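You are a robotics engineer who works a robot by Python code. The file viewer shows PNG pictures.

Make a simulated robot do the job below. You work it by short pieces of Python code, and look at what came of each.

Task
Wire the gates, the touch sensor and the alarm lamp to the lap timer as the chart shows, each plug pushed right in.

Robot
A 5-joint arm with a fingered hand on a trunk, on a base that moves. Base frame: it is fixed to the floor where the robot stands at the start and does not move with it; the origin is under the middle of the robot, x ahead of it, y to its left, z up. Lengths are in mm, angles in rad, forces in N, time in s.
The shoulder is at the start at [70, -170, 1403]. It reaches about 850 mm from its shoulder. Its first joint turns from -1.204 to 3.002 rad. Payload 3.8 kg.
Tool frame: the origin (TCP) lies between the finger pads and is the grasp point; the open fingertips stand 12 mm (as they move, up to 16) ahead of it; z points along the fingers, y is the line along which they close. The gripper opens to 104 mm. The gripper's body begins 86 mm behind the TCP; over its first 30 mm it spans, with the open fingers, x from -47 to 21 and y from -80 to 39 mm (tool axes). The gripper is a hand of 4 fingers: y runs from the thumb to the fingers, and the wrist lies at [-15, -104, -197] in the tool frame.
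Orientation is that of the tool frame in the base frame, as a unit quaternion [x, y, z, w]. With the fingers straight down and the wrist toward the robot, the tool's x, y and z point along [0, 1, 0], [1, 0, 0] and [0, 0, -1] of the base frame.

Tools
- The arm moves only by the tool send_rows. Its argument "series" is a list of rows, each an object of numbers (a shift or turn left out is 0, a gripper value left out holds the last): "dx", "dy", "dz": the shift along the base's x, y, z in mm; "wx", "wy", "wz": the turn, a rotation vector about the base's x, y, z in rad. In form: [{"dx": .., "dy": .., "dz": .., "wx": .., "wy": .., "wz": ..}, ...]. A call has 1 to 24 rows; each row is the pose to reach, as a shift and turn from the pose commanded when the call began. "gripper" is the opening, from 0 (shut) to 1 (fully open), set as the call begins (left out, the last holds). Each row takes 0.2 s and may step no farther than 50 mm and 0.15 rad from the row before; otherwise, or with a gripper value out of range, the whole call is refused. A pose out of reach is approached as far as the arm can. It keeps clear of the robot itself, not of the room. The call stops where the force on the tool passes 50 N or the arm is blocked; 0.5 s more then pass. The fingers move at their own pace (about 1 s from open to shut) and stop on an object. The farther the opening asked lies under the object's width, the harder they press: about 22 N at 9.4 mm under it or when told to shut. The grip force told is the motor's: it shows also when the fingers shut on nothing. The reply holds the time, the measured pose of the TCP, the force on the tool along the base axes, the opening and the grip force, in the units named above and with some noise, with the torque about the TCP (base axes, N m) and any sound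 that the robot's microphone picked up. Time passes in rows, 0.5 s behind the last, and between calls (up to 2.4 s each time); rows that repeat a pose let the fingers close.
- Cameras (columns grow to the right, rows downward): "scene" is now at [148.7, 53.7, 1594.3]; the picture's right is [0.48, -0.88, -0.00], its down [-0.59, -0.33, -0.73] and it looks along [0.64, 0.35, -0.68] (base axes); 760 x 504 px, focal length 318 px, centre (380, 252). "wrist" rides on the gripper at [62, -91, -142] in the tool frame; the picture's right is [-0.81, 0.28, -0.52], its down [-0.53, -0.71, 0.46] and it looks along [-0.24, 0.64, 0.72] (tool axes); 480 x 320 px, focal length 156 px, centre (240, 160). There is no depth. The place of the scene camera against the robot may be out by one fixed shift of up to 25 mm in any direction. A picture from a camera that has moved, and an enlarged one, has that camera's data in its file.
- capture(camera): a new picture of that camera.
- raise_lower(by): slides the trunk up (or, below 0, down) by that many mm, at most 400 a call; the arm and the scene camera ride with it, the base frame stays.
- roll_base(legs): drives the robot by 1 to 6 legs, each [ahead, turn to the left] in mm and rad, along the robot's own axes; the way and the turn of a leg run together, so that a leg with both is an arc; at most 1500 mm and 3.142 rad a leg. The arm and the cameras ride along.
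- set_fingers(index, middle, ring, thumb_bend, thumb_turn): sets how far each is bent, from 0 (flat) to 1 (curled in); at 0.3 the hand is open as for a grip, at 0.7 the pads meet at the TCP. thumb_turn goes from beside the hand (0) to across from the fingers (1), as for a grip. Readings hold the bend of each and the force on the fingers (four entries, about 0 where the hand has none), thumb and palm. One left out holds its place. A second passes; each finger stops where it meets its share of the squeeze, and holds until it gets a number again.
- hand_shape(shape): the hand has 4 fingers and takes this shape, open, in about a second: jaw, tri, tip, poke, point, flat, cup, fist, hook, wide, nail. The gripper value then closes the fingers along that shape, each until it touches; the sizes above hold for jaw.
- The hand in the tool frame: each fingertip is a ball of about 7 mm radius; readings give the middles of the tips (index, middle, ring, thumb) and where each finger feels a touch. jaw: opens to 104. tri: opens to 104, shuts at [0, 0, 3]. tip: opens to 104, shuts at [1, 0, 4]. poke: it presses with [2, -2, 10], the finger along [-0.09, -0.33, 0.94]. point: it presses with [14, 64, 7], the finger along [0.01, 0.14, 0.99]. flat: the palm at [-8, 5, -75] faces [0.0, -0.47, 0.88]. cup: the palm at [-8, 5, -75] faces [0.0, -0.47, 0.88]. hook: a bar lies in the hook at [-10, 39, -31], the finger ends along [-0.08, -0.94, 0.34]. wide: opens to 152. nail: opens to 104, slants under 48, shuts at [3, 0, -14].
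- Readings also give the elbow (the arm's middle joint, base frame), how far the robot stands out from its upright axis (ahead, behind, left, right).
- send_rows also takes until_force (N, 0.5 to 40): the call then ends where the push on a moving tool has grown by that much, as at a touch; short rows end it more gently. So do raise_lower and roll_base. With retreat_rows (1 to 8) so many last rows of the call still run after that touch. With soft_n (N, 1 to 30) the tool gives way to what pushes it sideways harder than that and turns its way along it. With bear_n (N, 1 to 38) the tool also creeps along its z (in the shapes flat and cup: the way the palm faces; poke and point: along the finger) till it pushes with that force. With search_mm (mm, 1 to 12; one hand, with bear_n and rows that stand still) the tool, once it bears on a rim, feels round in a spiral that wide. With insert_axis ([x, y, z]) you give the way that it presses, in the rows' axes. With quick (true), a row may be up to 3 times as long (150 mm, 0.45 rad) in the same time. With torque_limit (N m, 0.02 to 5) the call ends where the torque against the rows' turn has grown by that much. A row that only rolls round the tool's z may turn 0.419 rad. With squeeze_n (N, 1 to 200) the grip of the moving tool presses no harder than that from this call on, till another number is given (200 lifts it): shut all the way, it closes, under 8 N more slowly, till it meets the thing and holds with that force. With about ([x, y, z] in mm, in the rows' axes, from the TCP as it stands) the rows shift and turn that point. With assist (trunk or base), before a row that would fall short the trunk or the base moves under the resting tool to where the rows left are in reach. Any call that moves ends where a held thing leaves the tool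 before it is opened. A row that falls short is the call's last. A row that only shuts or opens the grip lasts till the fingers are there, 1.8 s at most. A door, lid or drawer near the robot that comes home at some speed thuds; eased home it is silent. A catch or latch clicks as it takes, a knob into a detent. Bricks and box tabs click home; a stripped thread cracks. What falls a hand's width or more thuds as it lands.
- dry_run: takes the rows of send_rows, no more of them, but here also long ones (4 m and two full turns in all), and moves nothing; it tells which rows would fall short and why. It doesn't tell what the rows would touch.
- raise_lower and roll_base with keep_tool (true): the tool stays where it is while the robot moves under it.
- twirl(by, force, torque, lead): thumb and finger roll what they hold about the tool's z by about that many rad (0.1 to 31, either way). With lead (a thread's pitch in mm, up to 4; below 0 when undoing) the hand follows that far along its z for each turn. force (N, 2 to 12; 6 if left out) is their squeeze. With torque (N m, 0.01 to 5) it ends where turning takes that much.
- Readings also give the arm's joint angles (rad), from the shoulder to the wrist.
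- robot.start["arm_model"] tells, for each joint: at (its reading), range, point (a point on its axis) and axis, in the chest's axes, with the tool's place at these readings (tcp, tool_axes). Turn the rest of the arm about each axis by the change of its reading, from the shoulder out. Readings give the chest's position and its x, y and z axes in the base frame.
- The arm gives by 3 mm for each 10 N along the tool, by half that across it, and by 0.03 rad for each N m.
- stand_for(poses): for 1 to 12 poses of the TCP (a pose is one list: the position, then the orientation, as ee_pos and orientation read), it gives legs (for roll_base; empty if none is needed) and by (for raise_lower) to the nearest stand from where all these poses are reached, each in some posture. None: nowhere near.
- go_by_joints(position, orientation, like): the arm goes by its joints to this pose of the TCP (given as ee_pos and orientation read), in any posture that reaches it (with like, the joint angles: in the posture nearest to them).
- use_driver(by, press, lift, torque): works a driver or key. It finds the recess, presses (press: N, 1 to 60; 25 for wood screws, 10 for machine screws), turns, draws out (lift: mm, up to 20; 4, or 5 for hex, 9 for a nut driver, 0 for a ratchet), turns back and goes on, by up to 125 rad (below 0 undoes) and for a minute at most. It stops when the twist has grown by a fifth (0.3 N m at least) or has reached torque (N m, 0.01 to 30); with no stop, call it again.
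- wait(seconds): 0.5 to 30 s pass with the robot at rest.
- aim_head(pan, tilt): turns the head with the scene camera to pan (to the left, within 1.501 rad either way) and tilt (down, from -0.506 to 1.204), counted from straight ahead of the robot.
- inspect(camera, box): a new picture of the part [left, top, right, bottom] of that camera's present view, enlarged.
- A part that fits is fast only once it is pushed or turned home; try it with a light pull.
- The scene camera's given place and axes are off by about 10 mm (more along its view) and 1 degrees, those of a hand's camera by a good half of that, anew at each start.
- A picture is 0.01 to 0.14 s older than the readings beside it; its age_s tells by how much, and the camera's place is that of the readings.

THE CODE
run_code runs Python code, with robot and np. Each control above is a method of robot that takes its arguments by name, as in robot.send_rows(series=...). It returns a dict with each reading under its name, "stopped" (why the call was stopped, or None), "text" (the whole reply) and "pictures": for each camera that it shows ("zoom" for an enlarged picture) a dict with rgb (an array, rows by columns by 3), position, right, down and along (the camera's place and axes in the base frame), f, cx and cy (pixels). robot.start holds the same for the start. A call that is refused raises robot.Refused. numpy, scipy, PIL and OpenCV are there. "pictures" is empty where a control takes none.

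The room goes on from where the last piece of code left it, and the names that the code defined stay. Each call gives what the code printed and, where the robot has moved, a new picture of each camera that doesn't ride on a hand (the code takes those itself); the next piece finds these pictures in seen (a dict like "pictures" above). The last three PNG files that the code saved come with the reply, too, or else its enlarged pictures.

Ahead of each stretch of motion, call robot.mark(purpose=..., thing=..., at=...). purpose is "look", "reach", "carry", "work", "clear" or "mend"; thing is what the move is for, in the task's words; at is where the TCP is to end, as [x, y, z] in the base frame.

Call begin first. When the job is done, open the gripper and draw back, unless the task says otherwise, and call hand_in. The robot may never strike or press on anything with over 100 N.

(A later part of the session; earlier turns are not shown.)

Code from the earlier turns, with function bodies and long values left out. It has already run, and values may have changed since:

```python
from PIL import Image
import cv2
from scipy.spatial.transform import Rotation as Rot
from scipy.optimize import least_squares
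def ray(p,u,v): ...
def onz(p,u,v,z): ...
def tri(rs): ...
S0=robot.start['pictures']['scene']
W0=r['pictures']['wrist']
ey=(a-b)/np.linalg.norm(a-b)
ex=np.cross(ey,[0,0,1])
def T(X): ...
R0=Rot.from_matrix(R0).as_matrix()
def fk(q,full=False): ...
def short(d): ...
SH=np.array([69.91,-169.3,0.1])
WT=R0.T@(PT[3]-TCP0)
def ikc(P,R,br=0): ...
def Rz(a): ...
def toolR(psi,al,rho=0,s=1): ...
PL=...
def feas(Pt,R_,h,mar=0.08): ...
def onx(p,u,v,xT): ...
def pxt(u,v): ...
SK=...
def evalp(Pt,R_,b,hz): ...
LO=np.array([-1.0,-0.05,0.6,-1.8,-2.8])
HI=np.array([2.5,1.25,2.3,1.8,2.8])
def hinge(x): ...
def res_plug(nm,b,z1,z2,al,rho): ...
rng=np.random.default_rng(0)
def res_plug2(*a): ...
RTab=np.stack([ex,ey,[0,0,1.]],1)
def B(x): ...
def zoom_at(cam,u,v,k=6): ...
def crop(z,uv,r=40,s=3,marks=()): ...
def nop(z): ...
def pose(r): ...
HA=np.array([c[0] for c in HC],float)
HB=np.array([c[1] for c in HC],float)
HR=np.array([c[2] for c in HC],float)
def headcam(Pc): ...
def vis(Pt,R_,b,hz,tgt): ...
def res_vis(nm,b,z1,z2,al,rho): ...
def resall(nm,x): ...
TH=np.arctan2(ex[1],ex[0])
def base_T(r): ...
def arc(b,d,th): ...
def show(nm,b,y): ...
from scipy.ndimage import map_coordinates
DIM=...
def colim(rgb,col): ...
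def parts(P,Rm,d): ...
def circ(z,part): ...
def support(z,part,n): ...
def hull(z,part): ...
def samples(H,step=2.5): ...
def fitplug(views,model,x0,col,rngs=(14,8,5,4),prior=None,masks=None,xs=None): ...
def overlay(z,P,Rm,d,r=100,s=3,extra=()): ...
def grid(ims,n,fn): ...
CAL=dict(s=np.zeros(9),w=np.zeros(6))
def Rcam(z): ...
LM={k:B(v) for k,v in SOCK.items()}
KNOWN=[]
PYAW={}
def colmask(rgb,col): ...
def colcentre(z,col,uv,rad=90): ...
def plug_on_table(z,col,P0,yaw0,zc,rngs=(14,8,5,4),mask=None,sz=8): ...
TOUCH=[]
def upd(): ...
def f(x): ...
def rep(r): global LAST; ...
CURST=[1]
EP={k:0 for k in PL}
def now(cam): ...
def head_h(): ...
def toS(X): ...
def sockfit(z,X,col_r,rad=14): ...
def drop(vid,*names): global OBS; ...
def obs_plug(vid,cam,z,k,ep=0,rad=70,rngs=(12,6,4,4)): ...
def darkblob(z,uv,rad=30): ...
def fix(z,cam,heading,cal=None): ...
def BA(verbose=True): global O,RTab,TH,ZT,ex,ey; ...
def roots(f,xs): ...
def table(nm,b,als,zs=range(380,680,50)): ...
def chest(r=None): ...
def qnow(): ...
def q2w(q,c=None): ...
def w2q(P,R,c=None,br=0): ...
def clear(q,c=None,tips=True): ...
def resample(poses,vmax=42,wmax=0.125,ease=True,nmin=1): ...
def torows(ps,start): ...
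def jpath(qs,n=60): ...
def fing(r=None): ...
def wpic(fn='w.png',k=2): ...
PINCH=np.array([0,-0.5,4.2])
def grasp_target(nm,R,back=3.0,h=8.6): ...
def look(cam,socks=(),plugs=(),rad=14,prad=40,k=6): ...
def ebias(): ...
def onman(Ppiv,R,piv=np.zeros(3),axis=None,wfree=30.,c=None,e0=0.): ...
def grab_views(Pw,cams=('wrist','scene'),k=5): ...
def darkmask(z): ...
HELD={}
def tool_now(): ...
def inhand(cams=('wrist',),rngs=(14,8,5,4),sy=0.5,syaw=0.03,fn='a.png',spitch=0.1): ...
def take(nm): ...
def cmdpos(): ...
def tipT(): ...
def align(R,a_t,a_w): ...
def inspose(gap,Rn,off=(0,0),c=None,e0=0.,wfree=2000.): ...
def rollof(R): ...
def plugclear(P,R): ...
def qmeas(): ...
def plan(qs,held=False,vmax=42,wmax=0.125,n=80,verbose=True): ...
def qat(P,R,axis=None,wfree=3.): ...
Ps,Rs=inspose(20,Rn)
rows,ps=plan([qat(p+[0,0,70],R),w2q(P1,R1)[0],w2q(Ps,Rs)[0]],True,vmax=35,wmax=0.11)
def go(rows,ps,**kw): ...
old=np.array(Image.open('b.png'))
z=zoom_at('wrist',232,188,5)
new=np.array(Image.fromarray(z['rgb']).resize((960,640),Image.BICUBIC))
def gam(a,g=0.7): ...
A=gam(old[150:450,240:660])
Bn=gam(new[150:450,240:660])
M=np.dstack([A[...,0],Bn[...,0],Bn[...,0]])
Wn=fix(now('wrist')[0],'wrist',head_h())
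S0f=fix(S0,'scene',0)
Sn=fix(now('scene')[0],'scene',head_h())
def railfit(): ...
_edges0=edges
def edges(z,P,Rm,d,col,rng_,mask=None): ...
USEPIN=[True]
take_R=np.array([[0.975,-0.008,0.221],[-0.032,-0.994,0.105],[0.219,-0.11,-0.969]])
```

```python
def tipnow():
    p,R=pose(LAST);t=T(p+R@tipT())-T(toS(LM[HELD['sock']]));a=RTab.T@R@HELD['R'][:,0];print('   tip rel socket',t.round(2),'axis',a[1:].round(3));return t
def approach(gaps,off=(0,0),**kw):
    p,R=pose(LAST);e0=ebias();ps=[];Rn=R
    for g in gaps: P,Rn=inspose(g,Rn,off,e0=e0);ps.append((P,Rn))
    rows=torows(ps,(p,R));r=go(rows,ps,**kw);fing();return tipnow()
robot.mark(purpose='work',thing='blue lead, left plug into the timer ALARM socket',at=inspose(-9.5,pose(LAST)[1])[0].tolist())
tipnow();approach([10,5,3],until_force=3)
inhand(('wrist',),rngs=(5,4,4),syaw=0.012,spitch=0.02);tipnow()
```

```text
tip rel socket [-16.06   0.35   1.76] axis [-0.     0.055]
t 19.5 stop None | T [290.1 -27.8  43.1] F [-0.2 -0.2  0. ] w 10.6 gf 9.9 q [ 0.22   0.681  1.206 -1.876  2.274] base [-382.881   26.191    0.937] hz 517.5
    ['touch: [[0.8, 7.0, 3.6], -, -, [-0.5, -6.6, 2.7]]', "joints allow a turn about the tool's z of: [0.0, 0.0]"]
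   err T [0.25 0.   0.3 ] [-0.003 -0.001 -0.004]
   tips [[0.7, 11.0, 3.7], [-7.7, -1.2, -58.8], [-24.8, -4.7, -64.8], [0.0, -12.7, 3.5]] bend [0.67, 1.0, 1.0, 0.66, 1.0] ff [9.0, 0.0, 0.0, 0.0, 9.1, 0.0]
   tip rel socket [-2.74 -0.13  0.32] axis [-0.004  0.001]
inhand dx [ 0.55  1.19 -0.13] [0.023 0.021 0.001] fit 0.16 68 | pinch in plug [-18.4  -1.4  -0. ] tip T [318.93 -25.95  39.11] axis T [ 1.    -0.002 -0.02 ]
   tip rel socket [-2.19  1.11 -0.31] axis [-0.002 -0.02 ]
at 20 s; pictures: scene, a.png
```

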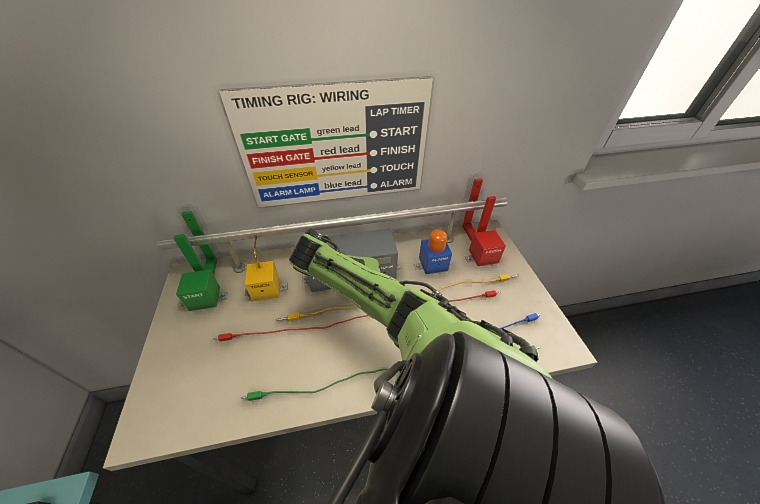

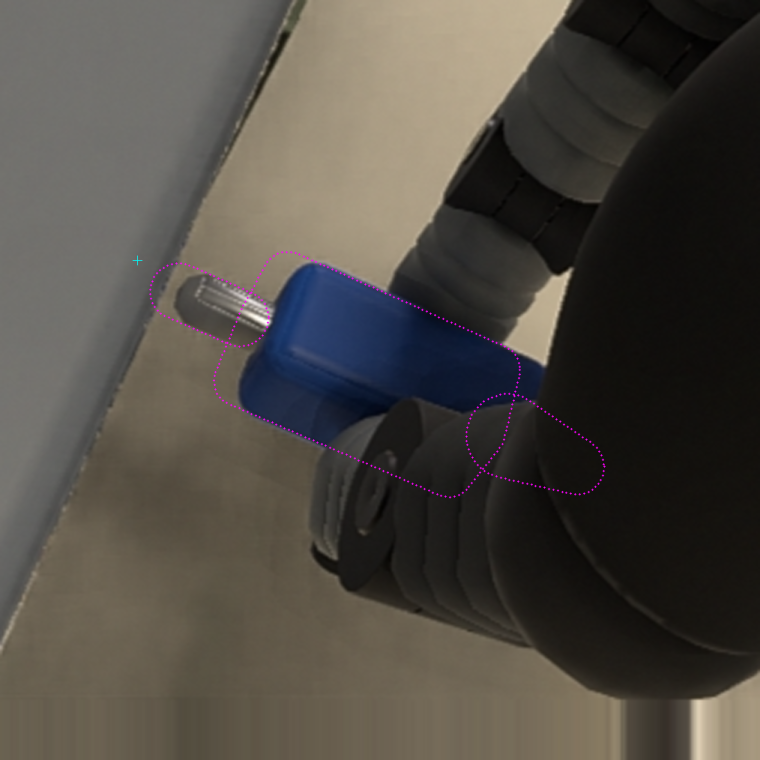

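```python
z,r=now('wrist');print(r.keys());print(r['text'])
p0_,R0_=pose(robot.start);R0_=np.array(robot.start['chest axes']).T@R0
RWC=R0_.T@Rcam(W0);PWC=R0_.T@(np.array(W0['position'])-p0_);print(PWC)
def tool_from(z): R=Rcam(z)@RWC.T;return np.array(z['position'])-R@PWC,R
p,R=tool_from(z);pl,Rl=pose(LAST);print('now',T(p),'last',T(pl),Rot.from_matrix(R@Rl.T).as_rotvec())
Wn_raw=dict(Wn);c=CAL['w'];Rr=Rcam(Wn)@Rot.from_rotvec(c[3:]).as_matrix().T;Wn_raw.update(position=Wn['position']-Rr@c[:3],right=Rr[:,0],down=Rr[:,1],along=Rr[:,2]);print('previous standoff by camera',T(tool_from(Wn_raw)[0]))
print('cmd',T(cmdpos()))
```

```text
dict_keys(['stopped', 'text', 'taken', 'pictures'])
taken
[  62.091  -88.592 -140.909]
now [289.118 -25.134  44.113] last [290.078 -27.823  43.146] [0.001 0.002 0.004]
previous standoff by camera [277.775 -25.907  43.743]
cmd [289.688 -26.728  42.796]
at 20 s; pictures: scene
```

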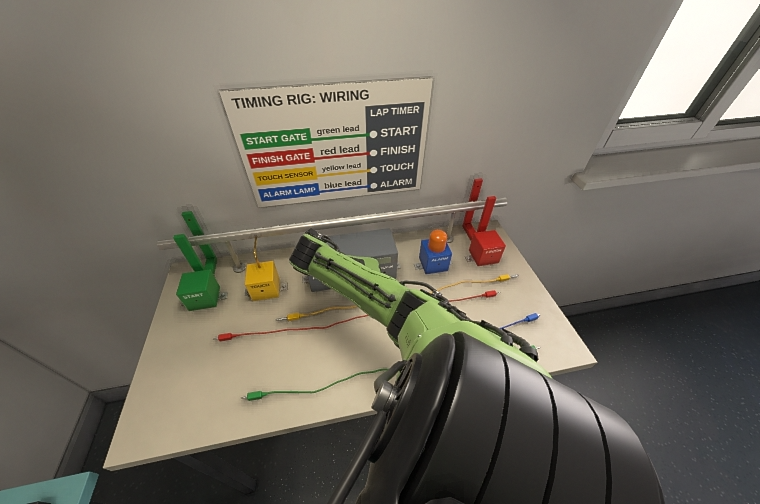

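```python
PWC=np.array([62.,-91,-142]);MLOG=[]
_pose0=pose
def pose(r):
    return r['_true'] if '_true' in r else _pose0(r)
def settle(r):
    z,_=now('wrist');r['_true']=tool_from(z);p,R=_pose0(r);Rt=r['_true'][1];MLOG.append(np.r_[Rt.T@(np.array(z['position'])-p),Rot.from_matrix(Rt.T@R).as_rotvec()])
_rep0=rep
def rep(r): settle(r);return _rep0(r)
settle(LAST)
pS,RS=tool_from(W0);tipsS=pS+np.array(robot.start['fingertips'])@RS.T
for i,j in enumerate([0,1,2,3,0,1,3]): KNOWN[i]=KNOWN[i][:2]+(tipsS[j],)+KNOWN[i][3:]
TOUCH[:]=[];BA()
print('scene cam now',now('scene')[0]['position'])
HELD['R']=Rot.from_matrix(take_R).as_matrix();HELD['P']=np.array([16.4,-0.6,6.25])
inhand(('wrist',),syaw=0.012,spitch=0.03);tipnow();print(HELD)
```

```text
scene [-4.3 -4.   2.9  0.7 -0.5 -0.  12.8  4.8 -1.6] [ -2.5  -3.4 -14.5]
wrist [5.73 2.4  1.26] [-2.9  4.2 -3.2] sd [0.57 0.53 1.07] [1.4 1.5 1.1]
cost 22.0 ZT 799.40 +- 1.41 TH 0.4088 O [503.94 239.99 799.4 ] rms 0.13 known [1.6 1.1 0.9 0.5 0.4 1.  1.9]
worst [('w7', 'PgrnL0', 0.4), ('w9', 'PbluL0', 0.4), ('w3', 'PgrnL0', 0.3), ('s1', 'PgrnR0', 0.2)] stands {0: [-0.1, -0.7, -0.2], 1: [0.1, 0.7, 0.2]}
{'redL': [83.9, 39.6], 'yelL': [239.8, 39.7], 'bluL': [-27.9, 39.6], 'grnL': [399.7, 39.6], 'yelR': [-84.0, 39.6], 'redR': [-400.0, 39.6], 'bluR': [-239.9, 39.6], 'grnR': [28.0, 39.6]}
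scene cam now [ 259.5  181.9 1503.5]
inhand dx [ 0.24  0.73 -2.32] [ 0.019 -0.04  -0.001] fit 0.41 89 | pinch in plug [-16.4  -0.    1.3] tip T [315.55 -27.84  38.88] axis T [ 1.    -0.002 -0.014]
   tip rel socket [-5.81 -0.63 -0.73] axis [-0.002 -0.014]
{'col': 'blu', 'sock': 'bluL', 'P': array([16.248, -1.485,  7.848]), 'R': array([[ 0.983, -0.003,  0.182],
       [-0.026, -0.992,  0.125],
       [ 0.18 , -0.128, -0.975]])}
at 20 s; pictures: a.png
```

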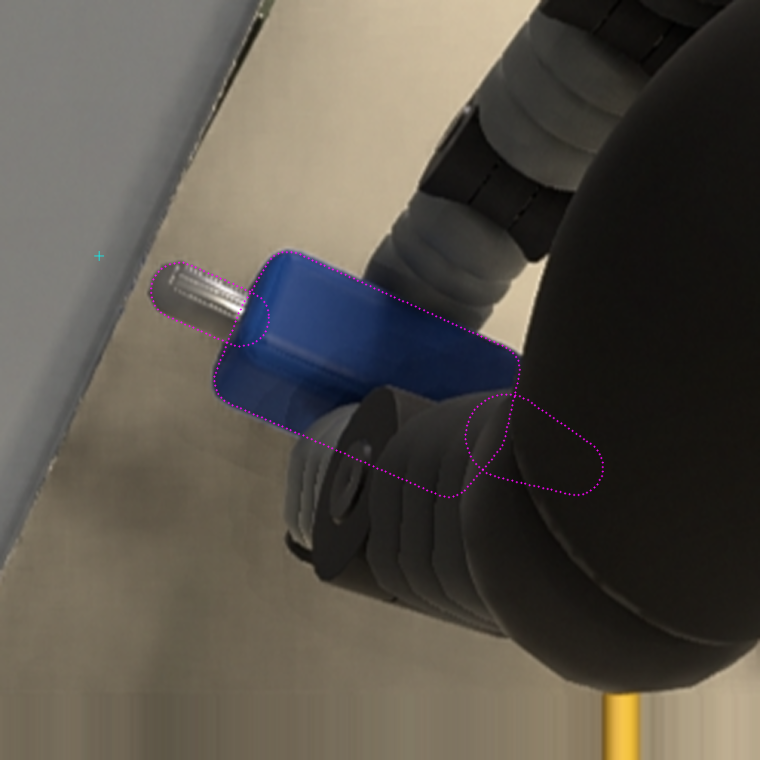

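```python
TOUCH[:]=[799.8];BA(False);inhand(('wrist',),rngs=(5,4),syaw=0.012,spitch=0.02);tipnow()
t=approach([2.5,0,-2.5,-5,-7.5,-10,-12],until_force=6)
z=zoom_at('wrist',232,188,4);Image.fromarray(z['rgb']).resize((960,640),Image.BICUBIC).save('a.png')
```

```text
inhand dx [0.08 0.04 0.16] [ 0.02  -0.001  0.004] fit 0.33 87 | pinch in plug [-16.5  -0.1   1.2] tip T [315.82 -27.72  38.71] axis T [ 1.     0.002 -0.013]
   tip rel socket [-5.55 -0.54 -0.87] axis [ 0.002 -0.013]
t 21.3 stop stopped in row 6: the force on the tool changed by as much as was asked; the commanded pose now lies on the row's line, as far along as the tool got | T [298.9 -29.5  44.2] F [-0.3  0.1  1. ] w 9.0 gf 21.0 q [ 0.244  0.686  1.166 -1.843  2.269] base [-382.59    27.373    0.935] hz 518.3
    ['touch: [[0.9, 7.2, 3.4], -, -, [-1.1, -7.1, 2.9]]', "joints allow a turn about the tool's z of: [0.0, 0.0]", "stopped in row 6: the force on the tool changed by as much as was asked; the commanded pose now lies on the row's line, as far along as the tool got"]
   err T [-7.45 -1.61 -0.11] [-0.012  0.003  0.001]
   tips [[0.7, 11.0, 3.7], [-7.7, -1.2, -58.8], [-24.8, -4.7, -64.8], [-1.2, -12.1, 2.3]] bend [0.67, 1.0, 1.0, 0.66, 1.0] ff [19.4, 0.0, 0.0, 0.0, 19.6, 0.0]
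   tip rel socket [ 4.54 -1.65 -0.2 ] axis [ 0.001 -0.003]
at 21 s; pictures: scene, a.png
```

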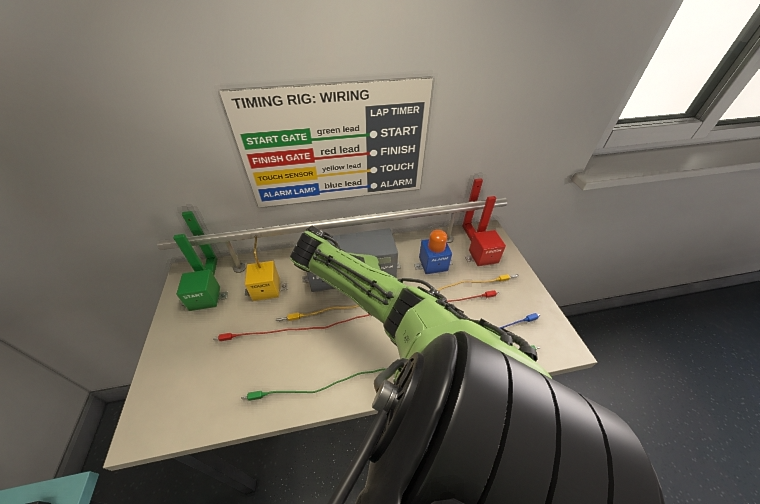

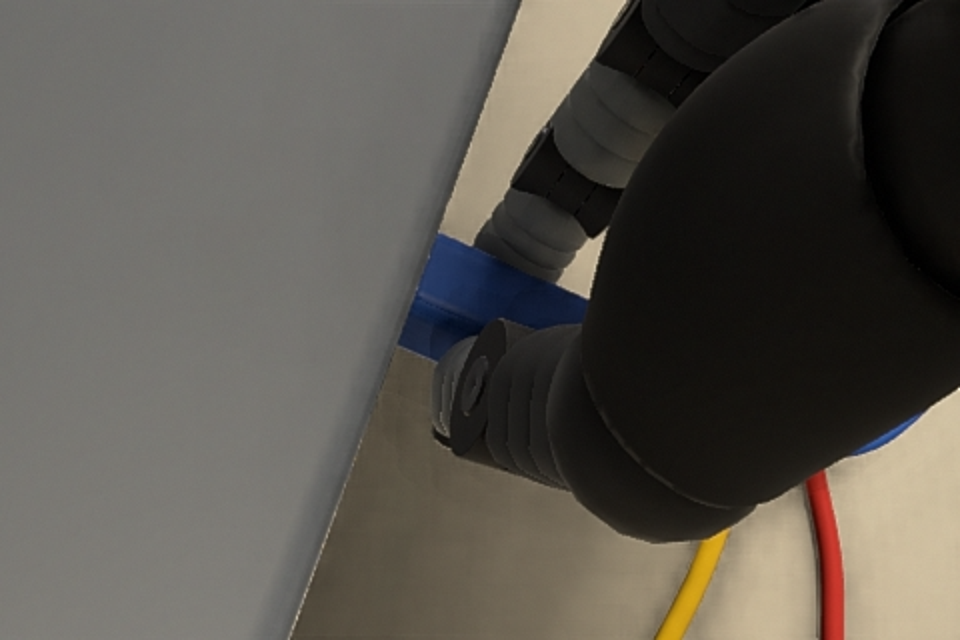

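```python
t=tipnow()
t=approach(list(np.arange(-5.7,-14,-1.2)),off=(t[1],t[2]),until_force=14)
z=zoom_at('wrist',232,188,4);Image.fromarray(z['rgb']).resize((960,640),Image.BICUBIC).save('a.png');print(LAST['wrist_torque'])
```

```text
tip rel socket [ 4.54 -1.65 -0.2 ] axis [ 0.001 -0.003]
t 23.0 stop None | T [302.1 -27.7  43.4] F [-11.2  -0.3   0.7] w 9.0 gf 21.7 q [ 0.258  0.684  1.143 -1.827  2.264] base [-386.233   26.008    0.935] hz 517.4
    ['touch: [[1.0, 7.1, 2.7], -, -, [-2.0, -6.6, 3.7]]', "joints allow a turn about the tool's z of: [0.0, 0.0]"]
   err T [-5.2   1.85 -0.7 ] [-0.003  0.002 -0.002]
   tips [[0.7, 11.0, 3.7], [-7.7, -1.2, -58.8], [-25.6, -3.8, -65.8], [-1.1, -10.7, 1.7]] bend [0.67, 1.0, 1.0, 0.67, 1.0] ff [20.5, 0.1, 0.1, 0.0, 19.9, 0.0]
   tip rel socket [ 7.69  0.13 -0.94] axis [-0.002 -0.002]
[-0.01, 0.0, -0.02]
at 23 s; pictures: scene, a.png
```

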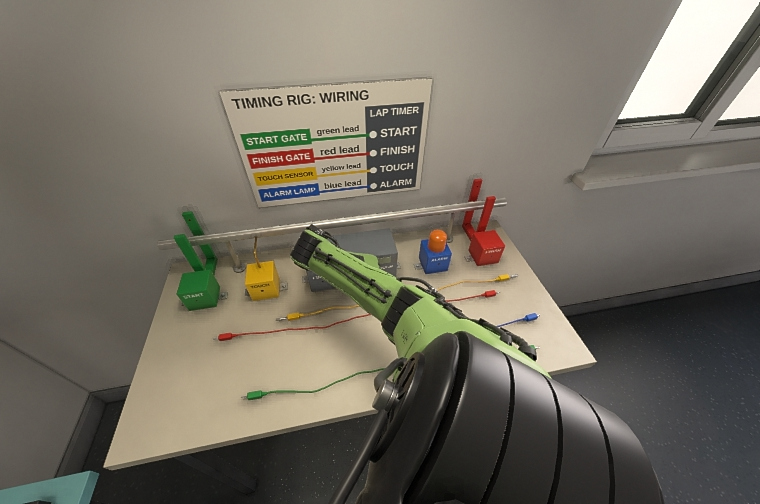

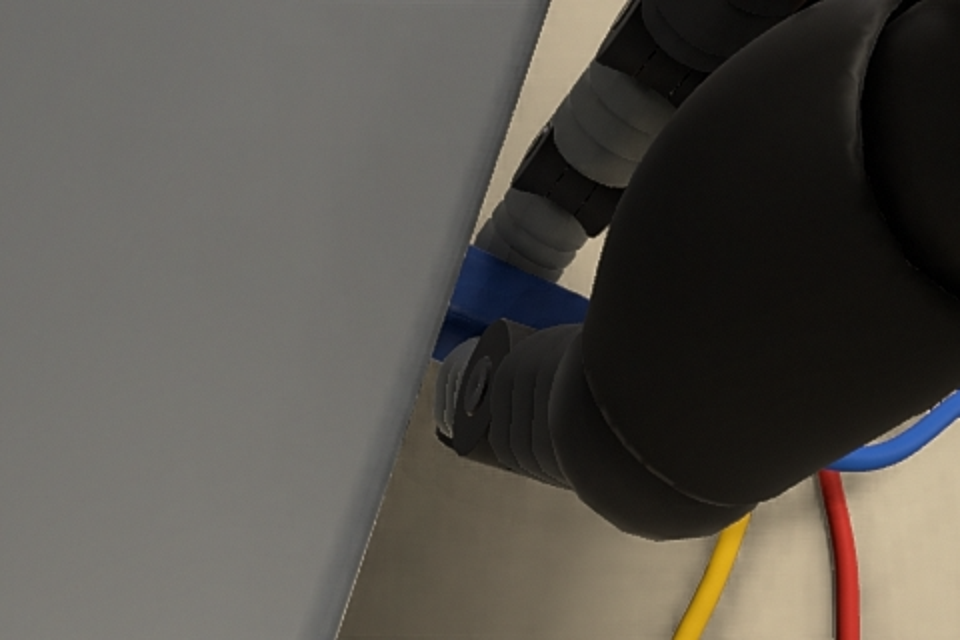

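```python
def headpos(pan,tilt):
    rho=112.4+(tilt-0.745)*(-70);h=191.6+(tilt-0.745)*(-111);return np.array([51.3+rho*np.cos(pan),rho*np.sin(pan),h])
def losclear(q,tgt_w,pan,tilt,c=None):
    cp,cR=chest() if c is None else c;p,R,pts,_=fk(q,True);tg=cR.T@(tgt_w-cp);C=headpos(pan,tilt)
    A=np.vstack([p+HA@R.T,pts[1],pts[2]]);Bq=np.vstack([p+HB@R.T,pts[2],pts[3]]);r_=np.r_[HR,65,42];t2=np.linspace(0,1,25)[:,None,None]
    S=A*(1-t2)+Bq*t2-tg;d=(C-tg)/np.linalg.norm(C-tg);al=np.maximum(S@d,0);v=(np.linalg.norm(S-al[...,None]*d,axis=-1)-r_).min(0)
    a=np.array([np.cos(pan)*np.cos(tilt),np.sin(pan)*np.cos(tilt),-np.sin(tilt)]);rt=np.array([np.sin(pan),-np.cos(pan),0]);dn=np.cross(a,rt)
    return v.round(0),np.round([380+318*(d@rt)/(d@a),252+318*(d@dn)/(d@a)])
for tilt in (0.5,0.8,1.1):
  for pan in (-1.15,-0.7,-0.4,-0.1,0.1):
    print(pan,tilt,*losclear(qnow(),B([285,-28,39.6]),pan,tilt),losclear(qnow(),B([319,-28,44]),pan,tilt)[0])
```

```text
-1.15 0.5 [ 41.  38.   6.  21.  36.  14.   6.  -2.  31.  12. 135.  35. -33.] [363. 399.] [ 25.  12. -14.  -4.  23.  15.   8.  17.  17.  13. 114.  49. -18.]
-0.7 0.5 [ 35.  39.   8.  22.  36.  14.   7.   0.  29.  12. 132.  51. -37.] [483. 417.] [ 17.  13. -15.  -3.  25.  15.   9.  20.  14.  12. 110.  64. -30.]
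-0.4 0.5 [ 33.  40.  10.  24.  36.  14.   8.   1.  29.  12. 131.  59. -30.] [576. 461.] [ 13.  14. -12.  -0.  27.  15.  10.  21.  12.  11. 108.  71. -36.]
-0.1 0.5 [ 33.  42.  13.  26.  36.  14.   8.   2.  28.  12. 131.  63. -21.] [700. 550.] [ 12.  17.  -9.   2.  27.  15.  10.  21.  10.  10. 108.  75. -35.]
0.1 0.5 [ 34.  43.  15.  28.  36.  14.   9.   3.  29.  12. 132.  64. -15.] [817. 659.] [ 13.  18.  -7.   4.  28.  15.  10.  21.  10.  10. 109.  75. -30.]
-1.15 0.8 [ 44.  41.   9.  24.  36.  14.   7.  -1.  32.  12. 138.  27. -37.] [364. 281.] [ 27.  15. -14.  -1.  24.  14.   7.  15.  17.  12. 117.  37. -28.]
-0.7 0.8 [ 39.  42.  11.  25.  36.  14.   8.   0.  30.  12. 135.  42. -31.] [474. 295.] [ 21.  16. -12.   1.  25.  15.   8.  18.  14.  12. 113.  53. -38.]
-0.4 0.8 [ 38.  43.  13.  26.  36.  14.   8.   1.  30.  12. 135.  49. -24.] [553. 329.] [ 18.  17.  -9.   3.  26.  15.   9.  19.  13.  11. 112.  60. -37.]
-0.1 0.8 [ 38.  44.  15.  28.  36.  14.   9.   2.  30.  12. 135.  54. -15.] [643. 390.] [ 17.  19.  -6.   5.  27.  15.   9.  19.  12.  10. 112.  64. -30.]
0.1 0.8 [ 39.  45.  16.  29.  37.  14.   9.   2.  30.  12. 135.  56. -11.] [713. 455.] [ 18.  20.  -5.   7.  27.  15.   9.  19.  12.  10. 113.  65. -26.]
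-1.15 1.1 [ 47.  43.  12.  27.  36.  14.   8.  -1.  33.  12. 141.  10. -31.] [363. 170.] [ 30.  18. -10.   3.  24.  14.   6.  14.  17.  12. 120.  14. -39.]
-0.7 1.1 [ 44.  44.  14.  28.  36.  14.   8.   0.  32.  12. 139.  33. -23.] [477. 184.] [ 25.  19.  -8.   4.  26.  14.   7.  16.  15.  11. 117.  38. -36.]
-0.4 1.1 [ 43.  45.  15.  29.  36.  14.   9.   1.  31.  12. 138.  40. -16.] [553. 217.] [ 23.  20.  -6.   6.  26.  14.   7.  17.  14.  11. 116.  49. -30.]
-0.1 1.1 [ 43.  46.  17.  30.  36.  14.   9.   2.  31.  12. 138.  45. -10.] [630. 273.] [ 22.  22.  -4.   8.  27.  15.   8.  17.  13.  10. 116.  54. -24.]
0.1 1.1 [ 43.  46.  18.  31.  37.  14.  10.   2.  31.  12. 139.  47.  -6.] [681. 325.] [ 23.  23.  -2.   9.  27.  15.   8.  17.  13.  10. 116.  55. -20.]
at 23 s; pictures: none, as the robot has not moved
```

```python
def push(ds,**kw):
    """further along ex from the commanded pose, rolling about the pin as the arm needs"""
    p,R=pose(LAST);e0=ebias();X0=p+R@tipT();ps=[]
    for d in ds:
        P,Rn,w=onman(X0+ex*d,R,tipT(),ex,2000.,None,e0);ps.append((P,Rn))
    r=rep(robot.send_rows(series=torows(ps,(p,R)),**kw));fing();return tipnow()
t=push([1.25,2.5,3.75,5],until_force=10)
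z=zoom_at('wrist',232,188,4);Image.fromarray(z['rgb']).resize((960,640),Image.BICUBIC).save('a.png');print(LAST['wrist_torque'])
```

```text
t 24.2 stop None | T [305.7 -27.2  42.4] F [-13.7  -0.2   3.2] w 9.0 gf 22.4 q [ 0.281  0.684  1.108 -1.813  2.253] base [-385.061   26.699    0.935] hz 517.3
    ['touch: [[1.3, 6.5, 3.8], -, -, [-1.0, -5.1, 1.6]]', "joints allow a turn about the tool's z of: [0.0, 0.0]", 'heard: snap']
   tips [[0.7, 11.0, 3.7], [-7.7, -1.2, -58.8], [-25.6, -3.8, -65.8], [-0.8, -10.9, 2.8]] bend [0.67, 1.0, 1.0, 0.66, 1.0] ff [21.3, 0.0, 0.1, 0.0, 21.0, 0.0]
   tip rel socket [11.27  0.62 -2.09] axis [-0.005 -0.007]
[-0.01, 0.02, -0.02]
at 24 s; pictures: scene, a.png
```

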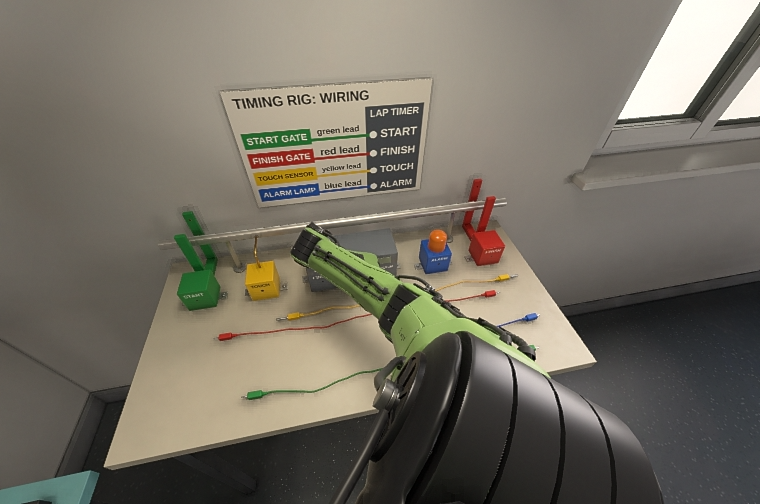

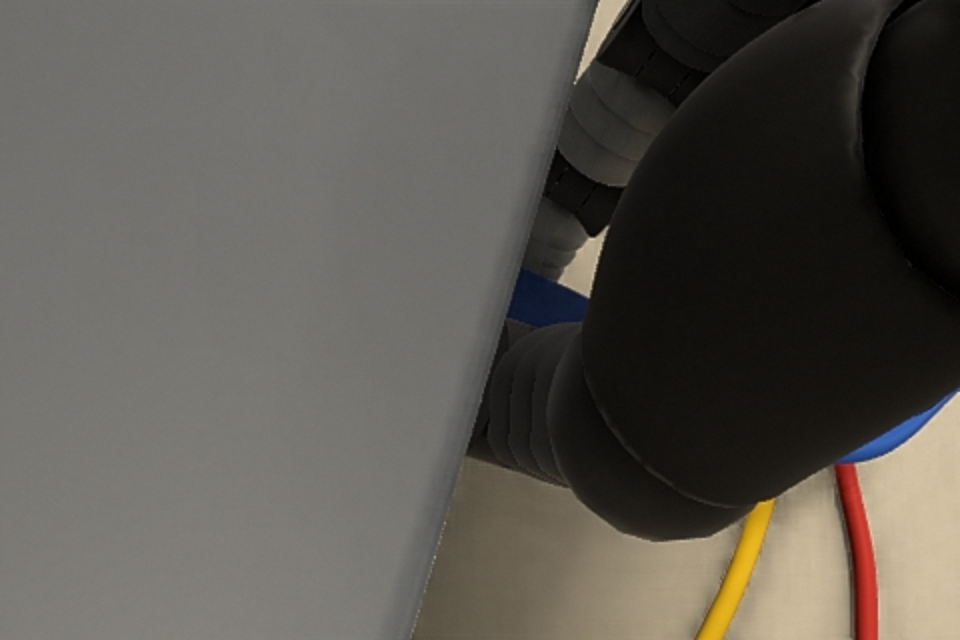

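```python
t=push([-4,-7.5,-9.2,-9.2,-9.2])
z=zoom_at('wrist',232,188,4);Image.fromarray(z['rgb']).resize((960,640),Image.BICUBIC).save('a.png')
```

```text
t 25.2 stop None | T [303.8 -27.8  45.2] F [2.1 1.3 2.3] w 8.3 gf 22.3 q [ 0.253  0.686  1.157 -1.833  2.265] base [-382.908   26.639    0.935] hz 518.7
    ['mean force: [-0.08, -0.01, 0.94]', 'touch: [[1.0, 7.3, 2.9], -, -, [0.9, -7.9, 2.3]]', "joints allow a turn about the tool's z of: [0.0, 0.0]"]
   tips [[1.0, 9.8, 4.1], [-7.7, -1.2, -58.8], [-25.6, -3.8, -65.8], [1.9, -11.8, 2.1]] bend [0.67, 1.0, 1.0, 0.67, 1.0] ff [19.2, 0.0, 0.0, 0.0, 19.8, 0.0]
   tip rel socket [9.43 0.16 0.9 ] axis [0.004 0.001]
at 25 s; pictures: scene, a.png
```

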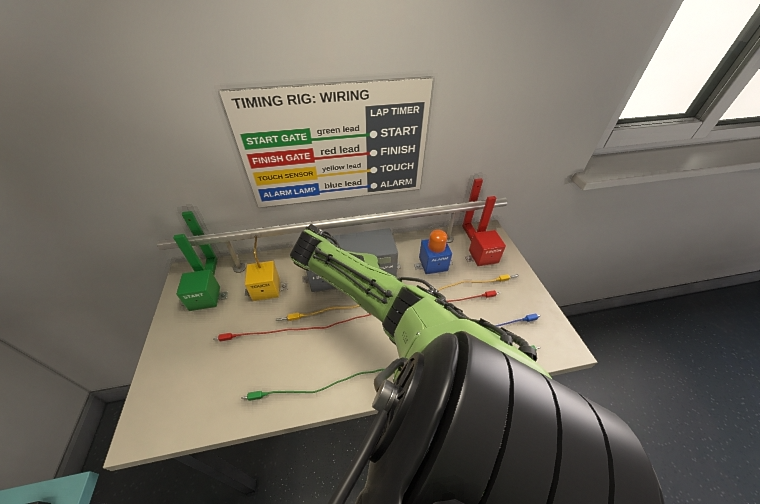

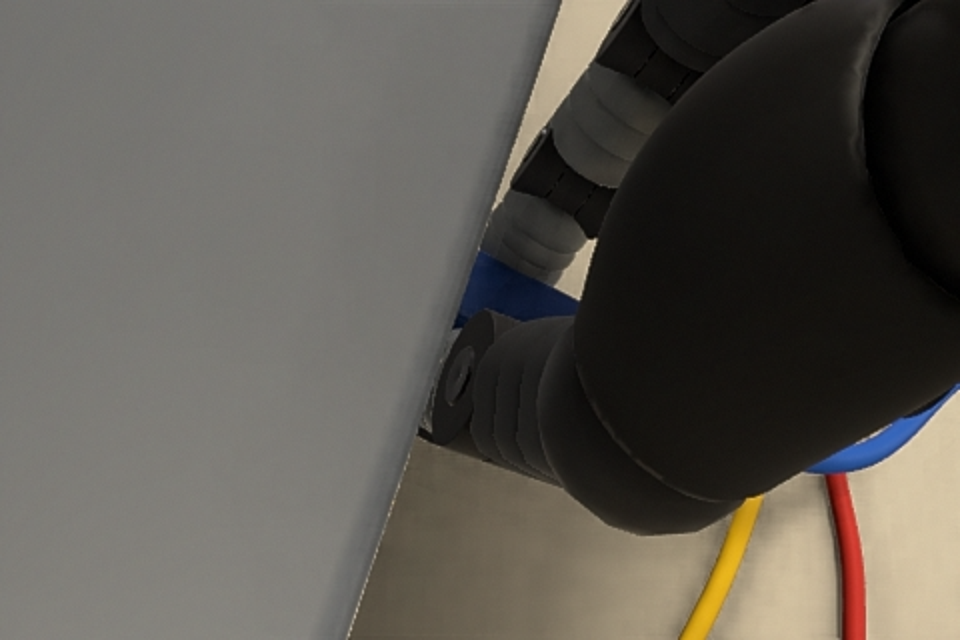

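```python
t=push([-2.5,-2.5,-2.5]);print((RTab.T@np.array(LAST['mean force'])).round(1))
```

```text
t 25.9 stop None | T [302.6 -27.   43.1] F [5.4 1.8 1.6] w 8.6 gf 22.1 q [ 0.246  0.686  1.168 -1.834  2.269] base [-382.29    26.807    0.935] hz 518.7
    ['mean force: [3.78, 3.03, 1.58]', 'touch: [[1.3, 5.8, 4.0], -, -, [2.3, -8.8, 3.1]]', "joints allow a turn about the tool's z of: [0.0, 0.0]"]
   tips [[1.4, 9.7, 2.8], [-7.7, -1.2, -58.8], [-25.6, -3.8, -65.8], [1.9, -11.8, 2.1]] bend [0.68, 1.0, 1.0, 0.66, 1.0] ff [19.5, 0.0, 0.0, 0.0, 21.1, 0.0]
   tip rel socket [ 8.23  1.08 -1.05] axis [0.006 0.006]
[4.7 1.3 1.6]
at 26 s; pictures: scene
```

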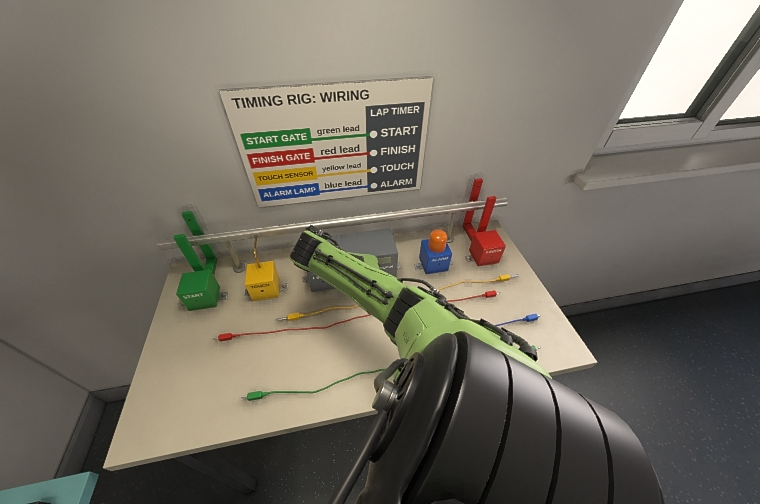

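```python
AL0={1:0.45,-1:0.76}
def yawT(nm): return PYAW[f'P{nm}{EP[nm]}']-TH
def res_plug(nm,b,z1,z2,al,rho,bi=None):
    s=PL[nm][2];out=[];bi=b if bi is None else bi
    for Pt,R_,bb,hz,gs in [((PL[nm][0],PL[nm][1],12),toolR(yawT(nm),al,0,s),b,z1,np.array([.005,.005,.005])),((SK[nm][0]-35,SK[nm][1],43),toolR(0,al,rho,s),bi,z2,np.array([.0015,.003,.003]))]:
        q,e,g=evalp(Pt,R_,bb,hz)
        if np.isnan(e):
            w=np.linalg.norm((np.array(Pt)-[bb[0],bb[1],hz])@Rz(bb[2])+Rz(bb[2]).T@R_@WT-SH); out+=[np.full(14,5+w/50)]; continue
        out+=[[e/0.004],g/gs,hinge(LO-q)/0.05,hinge(q-HI)/0.05]
    out+=[[rho/0.3,(al-AL0[s])/0.05,(z1-z2)/70,hinge(z1-660)/5,hinge(z2-660)/5,hinge(380-z1)/20,hinge(380-z2)/20,hinge(b[0]+350)/15,hinge(b[1]-150)/15,hinge(bi[0]+350)/15,hinge(bi[1]-150)/15]]
    return np.nan_to_num(np.concatenate(out),nan=20.)
def show(nm,b,y,bi=None):
    bi=b if bi is None else bi;s=PL[nm][2]; ep=evalp((PL[nm][0],PL[nm][1],12),toolR(yawT(nm),y[2],0,s),b,y[0]); ei=evalp((SK[nm][0]-35,SK[nm][1],43),toolR(0,y[2],y[3],s),bi,y[1])
    print('  ',nm,'base',np.round(b,2),np.round(y,2),'qp',ep[0].round(2),round(ep[1],3),'qi',ei[0].round(2),round(ei[1],3),(ei[2]*1000).round(1),'vis',vis((SK[nm][0]-45,SK[nm][1],43),toolR(0,y[2],y[3],s),bi,y[1],(SK[nm][0]-20,SK[nm][1],40)).min().round())
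def chain(names,tries=5,wm=(250,0.35,150)):
    b0,hz0=base_T(LAST);sols=[]
    def bases(x):
        b=b0;o=[]
        for i in range(len(names)): b=arc(b,x[6*i],x[6*i+1]);o.append(b)
        return o
    def f(x):
        o=[];zp=hz0
        for i,(nm,b) in enumerate(zip(names,bases(x))):
            o+=[res_plug(nm,b,*x[6*i+2:6*i+6]),[x[6*i]/wm[0],x[6*i+1]/wm[1],(x[6*i+2]-zp)/wm[2]]];zp=x[6*i+3]
        return np.concatenate(o)
    for k in range(tries):
        x0=np.concatenate([[rng.normal(0,60),rng.normal(0,.15),rng.uniform(450,620),rng.uniform(450,600),AL0[PL[n][2]],0.1] for n in names])
        s=least_squares(f,x0,x_scale=np.tile([100,.3,100,100,.1,.2],len(names)),max_nfev=50);sols.append((s.cost,s.x))
    c,x=min(sols,key=lambda a:a[0]);print(names,'cost',round(c,2),[round(s[0],1) for s in sols])
    for i,(nm,b) in enumerate(zip(names,bases(x))): print('  leg',x[6*i:6*i+2].round(2),end='');show(nm,b,x[6*i+2:6*i+6])
    return x
x=chain(['yelL','redL','grnL']);x=chain(['redL','yelL','grnL'])
```

```text
['yelL', 'redL', 'grnL'] cost 12.58 [np.float64(371.3), np.float64(2738.5), np.float64(12.6), np.float64(12.6), np.float64(3561.6)]
  leg [-48.26   0.41]   yelL base [-402.22  -16.77    1.35] [520.38 510.63   0.46   0.14] qp [-0.65  1.07  1.48 -0.51  2.31] -0.0 qi [ 0.41  0.67  0.94 -1.7   2.72] 0.0 [ 1.1  3.3 -1.4] vis -31.0
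  leg [177.18  -0.2 ]   redL base [-346.48  151.12    1.15] [522.49 574.84   0.44  -0.21] qp [-0.42  0.77  1.74 -0.81  1.82] 0.0 qi [-0.24  0.73  1.33 -1.73  2.77] -0.0 [ 0.   2.4 -2.7] vis -15.0
  leg [-0.24 -0.62]   grnL base [-346.64  150.94    0.53] [612.5  617.03   0.5    1.05] qp [-0.31 -0.02  1.61 -0.51  0.71] 0.001 qi [ 0.58 -0.07  0.6  -0.67  2.51] 0.0 [-1.   1.3  0.2] vis -8.0
['redL', 'yelL', 'grnL'] cost 4.29 [np.float64(14.3), np.float64(4.3), np.float64(693.2), np.float64(14.3), np.float64(360.8)]
  leg [-21.3    0.17]   redL base [-393.41    8.67    1.11] [520.15 526.71   0.45   0.07] qp [ 0.16  0.45  1.34 -0.87  1.34] 0.0 qi [ 0.13  0.67  1.3  -1.75  2.64] 0.0 [ 0.3  2.9 -1.7] vis -28.0
  leg [18.02  0.14]   yelL base [-386.45   25.28    1.24] [515.47 501.24   0.45   0.17] qp [-0.65  1.06  1.58 -0.54  2.22] -0.0 qi [ 0.33  0.63  1.18 -1.8   2.7 ] 0.0 [ 0.4  3.  -1.2] vis -30.0
  leg [-27.88   0.11]   grnL base [-393.92   -1.56    1.36] [407.18 398.91   0.44   0.42] qp [-0.62  1.01  2.31 -1.41  2.27] 0.0 qi [ 0.75  0.62  0.93 -1.77  2.71] 0.0 [ 1.   3.3 -0.2] vis -49.0
at 26 s; pictures: none, as the robot has not moved
```

```python
def chest_after(d,th,dz=0.):
    cp,cR=chest();h=head_h();b=arc(np.array([cp[0],cp[1],h]),d,th);return np.array([b[0],b[1],cp[2]+dz]),Rz(b[2])
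def hoverq(nm,al,h,c=None,e0=0.):
    Rg=RTab@toolR(yawT(nm),al,0,PL[nm][2]);Pt=grasp_target(nm,Rg);P,R,w=onman(Pt+Rg@PINCH+[0,0,h],Rg,PINCH,Rg[:,1],3.,c,e0);print('hover turn',(RTab.T@w).round(3));return w2q(P,R,c)[0],P,R
LEG=(-21.3,0.17);c2=chest_after(*LEG)
qh,Ph,Rh=hoverq('redL',0.45,70,c2)
p,R=pose(LAST)
rows,ps=plan([qat(p+[0,0,75]-ex*15,R),qat(p+[0,0,70]-ex*70+ey*40,Rz(0.3)@R),qh])
for u in (0,.5,1): print(T(q2w(qh,chest_after(LEG[0]*u,LEG[1]*u))[0]),clear(qh,chest_after(LEG[0]*u,LEG[1]*u)))
```

```text
hover turn [-0.036 -0.039 -0.026]
   [302. -27.  43.] (5.3, 1, 0)  [ 0.25  0.69  1.16 -1.83  2.27]
   [299. -25.  63.] (9.5, 4, 0)  [ 0.23  0.7   1.24 -1.9   2.26]
   [294. -20.  79.] (13.7, 4, 0)  [ 0.21  0.72  1.32 -1.95  2.24]
   [288. -11.  88.] (18.7, 4, 0)  [ 0.19  0.72  1.4  -1.98  2.21]
   [282.   2.  92.] (22.8, 4, 0)  [ 0.16  0.72  1.48 -1.98  2.16]
   [278.  22.  92.] (23.4, 4, 0)  [ 0.14  0.7   1.55 -1.94  2.1 ]
   [274.  48.  88.] (21.0, 4, 0)  [ 0.12  0.68  1.6  -1.86  2.01]
   [273.  82.  82.] (16.9, 4, 0)  [ 0.11  0.65  1.63 -1.75  1.89]
   [274. 126.  77.] (11.4, 4, 0)  [ 0.11  0.61  1.64 -1.58  1.74]
   [276. 180.  76.] (25.6, 3, 0)  [ 0.13  0.56  1.63 -1.37  1.55]
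   [279. 234.  82.] (18.0, 5, 2)  [ 0.15  0.51  1.59 -1.13  1.36]
14 rows: every row is in reach
[279.135 234.431  82.557] (18.1, 5, 2)
[253.169 281.006  82.557] (40.1, 4, 2)
[223.344 325.209  82.557] (69.2, 9, 11)
at 26 s; pictures: scene
```

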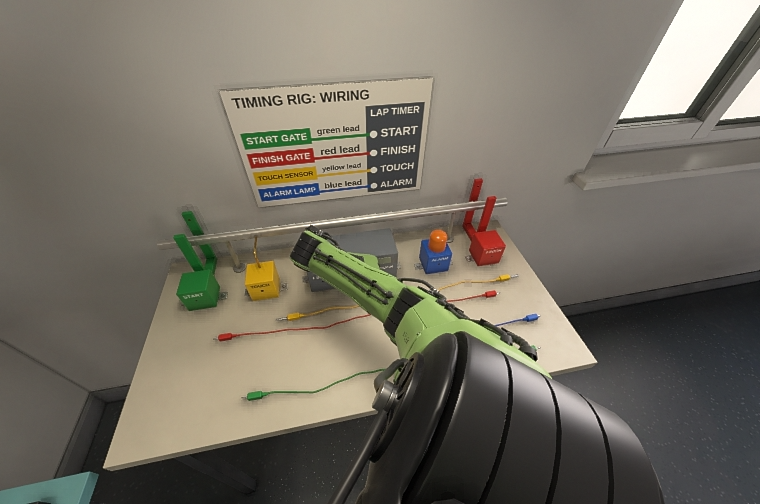

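```python
def qpos(P,q5,q6,q0=None,c=None):
    q0=qnow() if q0 is None else q0
    s=least_squares(lambda x:q2w(np.r_[x,q5,q6],c)[0]-P,q0[:3]);return np.r_[s.x,q5,q6]
qe=qpos(B([185,300,80]),qh[3],qh[4],qh,c2)
rows,ps=plan([qpos(p+[0,0,60]-ex*20,-1.8,2.27),qpos(B([205,20,100]),-1.65,2.1),qe])
print(T(q2w(qe,c2)[0]))
```

```text
[302. -27.  43.] (5.3, 1, 0)  [ 0.25  0.69  1.16 -1.83  2.27]
   [304. -33.  59.] (3.0, 4, 0)  [ 0.14  0.73  1.32 -1.81  2.26]
   [300. -31.  72.] (4.8, 4, 0)  [ 0.04  0.76  1.47 -1.79  2.24]
   [290. -20.  80.] (10.8, 4, 0)  [-0.05  0.79  1.6  -1.76  2.21]
   [277.  -4.  83.] (19.7, 4, 0)  [-0.12  0.8   1.71 -1.72  2.16]
   [263.  17.  83.] (29.6, 4, 0)  [-0.16  0.8   1.79 -1.66  2.09]
   [250.  43.  81.] (38.8, 4, 0)  [-0.19  0.78  1.85 -1.59  1.99]
   [239.  75.  77.] (45.7, 4, 0)  [-0.19  0.74  1.88 -1.5   1.87]
   [234. 114.  74.] (48.9, 4, 0)  [-0.15  0.69  1.87 -1.39  1.72]
   [233. 163.  74.] (56.1, 4, 0)  [-0.09  0.62  1.83 -1.26  1.54]
   [237. 216.  80.] (52.6, 4, 2)  [ 0.    0.53  1.76 -1.13  1.36]
14 rows: every row is in reach
[185. 300.  80.]
at 26 s; pictures: scene
```

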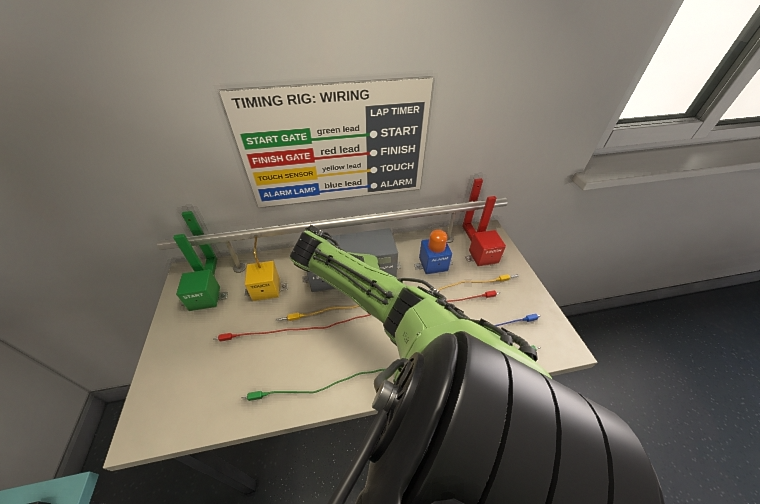

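```python
def planT(vias,qe,held=False,vmax=42,wmax=0.125,n=50,w56=None,verbose=True,c=None,qs=None,dry=True):
    qs=qmeas() if qs is None else qs;Pb=jpath([q2w(qs,c)[0]]+list(vias)+[q2w(qe,c)[0]],n)
    W=jpath([qs[3:]]+([qs[3:],qe[3:]] if w56 is None else list(w56))+[qe[3:]],n);Q=[qs]
    for P,w in zip(Pb[1:],W[1:]): Q.append(qpos(P,*w,Q[-1],c))
    P_=[q2w(q,c) for q in Q];ps=resample(P_,vmax,wmax)
    cl=[clear(q,c) for q in Q]
    if verbose:
        for i in list(range(0,n,n//10))+[n-1]:
            P,R=P_[i];print('  ',T(P).round(0),cl[i],plugclear(P,R) if held else '',Q[i].round(2),'z',(RTab.T@R[:,2]).round(2),'y',(RTab.T@R[:,1]).round(2))
    print('end mismatch',abs(Q[-1]-qe).max().round(3),'path err',max(np.linalg.norm(a[0]-b_) for a,b_ in zip(P_,Pb)).round(2))
    rows=torows(ps,pose(LAST))
    if dry: print(len(rows),'rows:',short(robot.dry_run(series=rows[:24])))
    return rows,ps
rows,ps=planT([p+[0,0,50]-ex*22,B([215,0,95])],qe)
```

```text
[302. -27.  43.] (5.3, 1, 0)  [ 0.25  0.69  1.16 -1.83  2.27] z [ 0.18 -0.07 -0.98] y [-0.02 -1.    0.07]
   [294. -26.  57.] (10.6, 4, 0)  [ 0.09  0.73  1.4  -1.81  2.24] z [ 0.25 -0.05 -0.97] y [ 0.15 -0.99  0.09]
   [285. -22.  68.] (14.8, 4, 0)  [-0.05  0.77  1.58 -1.75  2.17] z [ 0.28 -0.02 -0.96] y [ 0.35 -0.93  0.12]
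   [274. -15.  76.] (19.5, 4, 0)  [-0.16  0.82  1.72 -1.67  2.06] z [ 0.27  0.01 -0.96] y [ 0.55 -0.82  0.15]
   [263.  -2.  82.] (25.4, 4, 0)  [-0.26  0.87  1.82 -1.57  1.94] z [ 0.25  0.02 -0.97] y [ 0.74 -0.65  0.17]
   [252.  16.  86.] (32.9, 4, 0)  [-0.32  0.9   1.89 -1.47  1.8 ] z [ 0.22  0.03 -0.98] y [ 0.87 -0.45  0.18]
   [243.  41.  88.] (40.6, 4, 0)  [-0.34  0.9   1.93 -1.36  1.66] z [ 0.2   0.05 -0.98] y [ 0.95 -0.27  0.18]
   [236.  73.  88.] (47.1, 4, 0)  [-0.32  0.86  1.95 -1.27  1.54] z [ 0.19  0.09 -0.98] y [ 0.98 -0.13  0.17]
   [233. 115.  86.] (50.5, 4, 0)  [-0.24  0.78  1.92 -1.19  1.44] z [ 0.17  0.18 -0.97] y [ 0.99 -0.06  0.16]
   [233. 167.  83.] (62.3, 3, 0)  [-0.13  0.65  1.86 -1.14  1.37] z [ 0.14  0.29 -0.95] y [ 0.99 -0.07  0.13]
   [237. 216.  80.] (52.6, 4, 2)  [ 0.    0.53  1.76 -1.13  1.36] z [ 0.11  0.38 -0.92] y [ 0.99 -0.12  0.07]
end mismatch 0.0 path err 0.0
17 rows: every row is in reach
at 26 s; pictures: scene
```

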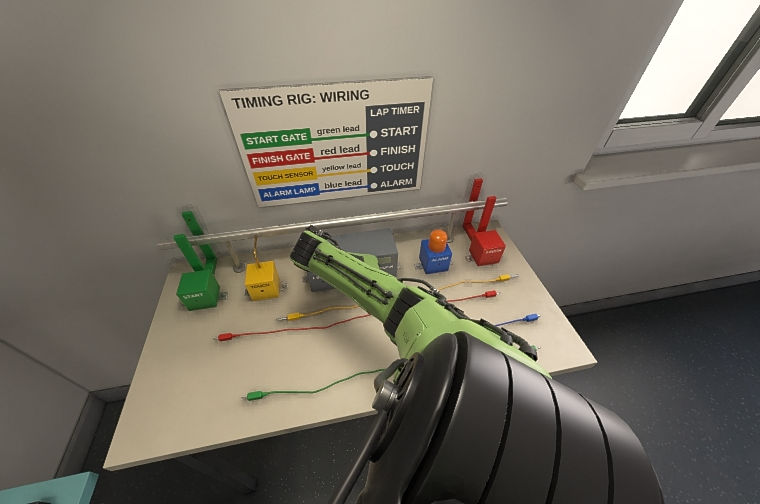

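```python
robot.mark(purpose='clear',thing='blue lead, left plug',at=ps[-1][0].tolist())
hold=dict(dx=float(ex[0]*1.5),dy=float(ex[1]*1.5))
r=go([hold,hold]+rows,ps,gripper=0.32);fing()
robot.mark(purpose='reach',thing='red lead, left plug',at=B([185,300,80]).tolist())
r=rep(robot.roll_base(legs=[list(LEG)]));CURST[0]=2
wpic()
def seat(nm,cam='scene',fn='a.png',save=True):
    """picture of a plugged-in plug with the model drawn fully seated, and the fitted gap"""
    col=nm[:3];d=DIM[col];X=toS(LM[nm]);z=grab_views(X-ex*12,(cam,),6)[0]
    def model(x,i): return X+RTab@np.array([-x[0],x[1],x[2]]),RTab@Rot.from_rotvec(x[3:]).as_matrix(),d
    USEPIN[0]=False;best=None
    for ro in (-0.5,0,0.5):
        x,m,n=fitplug([z],model,[0,0,0,ro,0,0],col,(10,6,4,4),prior=lambda x:np.array([x[1]/.1,x[2]/.1,x[4]/.005,x[5]/.005]))
        if best is None or m/n<best[1]/best[2]: best=(x,m,n)
    USEPIN[0]=True;x,m,n=best;print(nm,'gap %.2f'%x[0],x[1:].round(2),round(m,2),n)
    r_=int(40*z['f']/((X-z['position'])@z['along']));x0=x.copy();x0[0]=0
    im=cv2.resize(overlay(z,*model(x0,0)[:2],dict(d,Lp=d['rp']),r=r_,s=4),(600,600),interpolation=cv2.INTER_AREA)
    if save: Image.fromarray(im).save(fn)
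    return im
seat('bluL')
```

```text
t 30.7 stop None | T [234.1 214.5  79.2] F [-0.4  0.1  1. ] w 35.0 gf 0.0 q [-0.002  0.532  1.772 -1.143  1.358] base [-382.856   26.507    0.935] hz 518.7
    ["joints allow a turn about the tool's z of: [0.0, 0.0]"]
   err T [-2.65 -1.53 -0.35] [-0.001  0.006 -0.003]
   tips [[-0.1, 23.8, 4.1], [-7.9, -4.1, -48.0], [-25.1, -7.1, -56.1], [-0.7, -23.6, 3.1]] bend [0.57, 0.93, 0.95, 0.57, 1.0] ff [0.1, 0.1, 0.0, 0.0, 0.1, 0.0]
t 32.2 stop None | T [181.1 302.   79.1] F [ 0.5 -0.3  0.3] w 35.0 gf 0.1 q [-0.002  0.531  1.772 -1.145  1.358] base [-393.64     8.402    1.109] hz 517.6
bluL gap 0.43 [ 0.9  -0.    0.01 -0.   -0.  ] 0.24 63
at 32 s; pictures: scene, w.png, a.png
```

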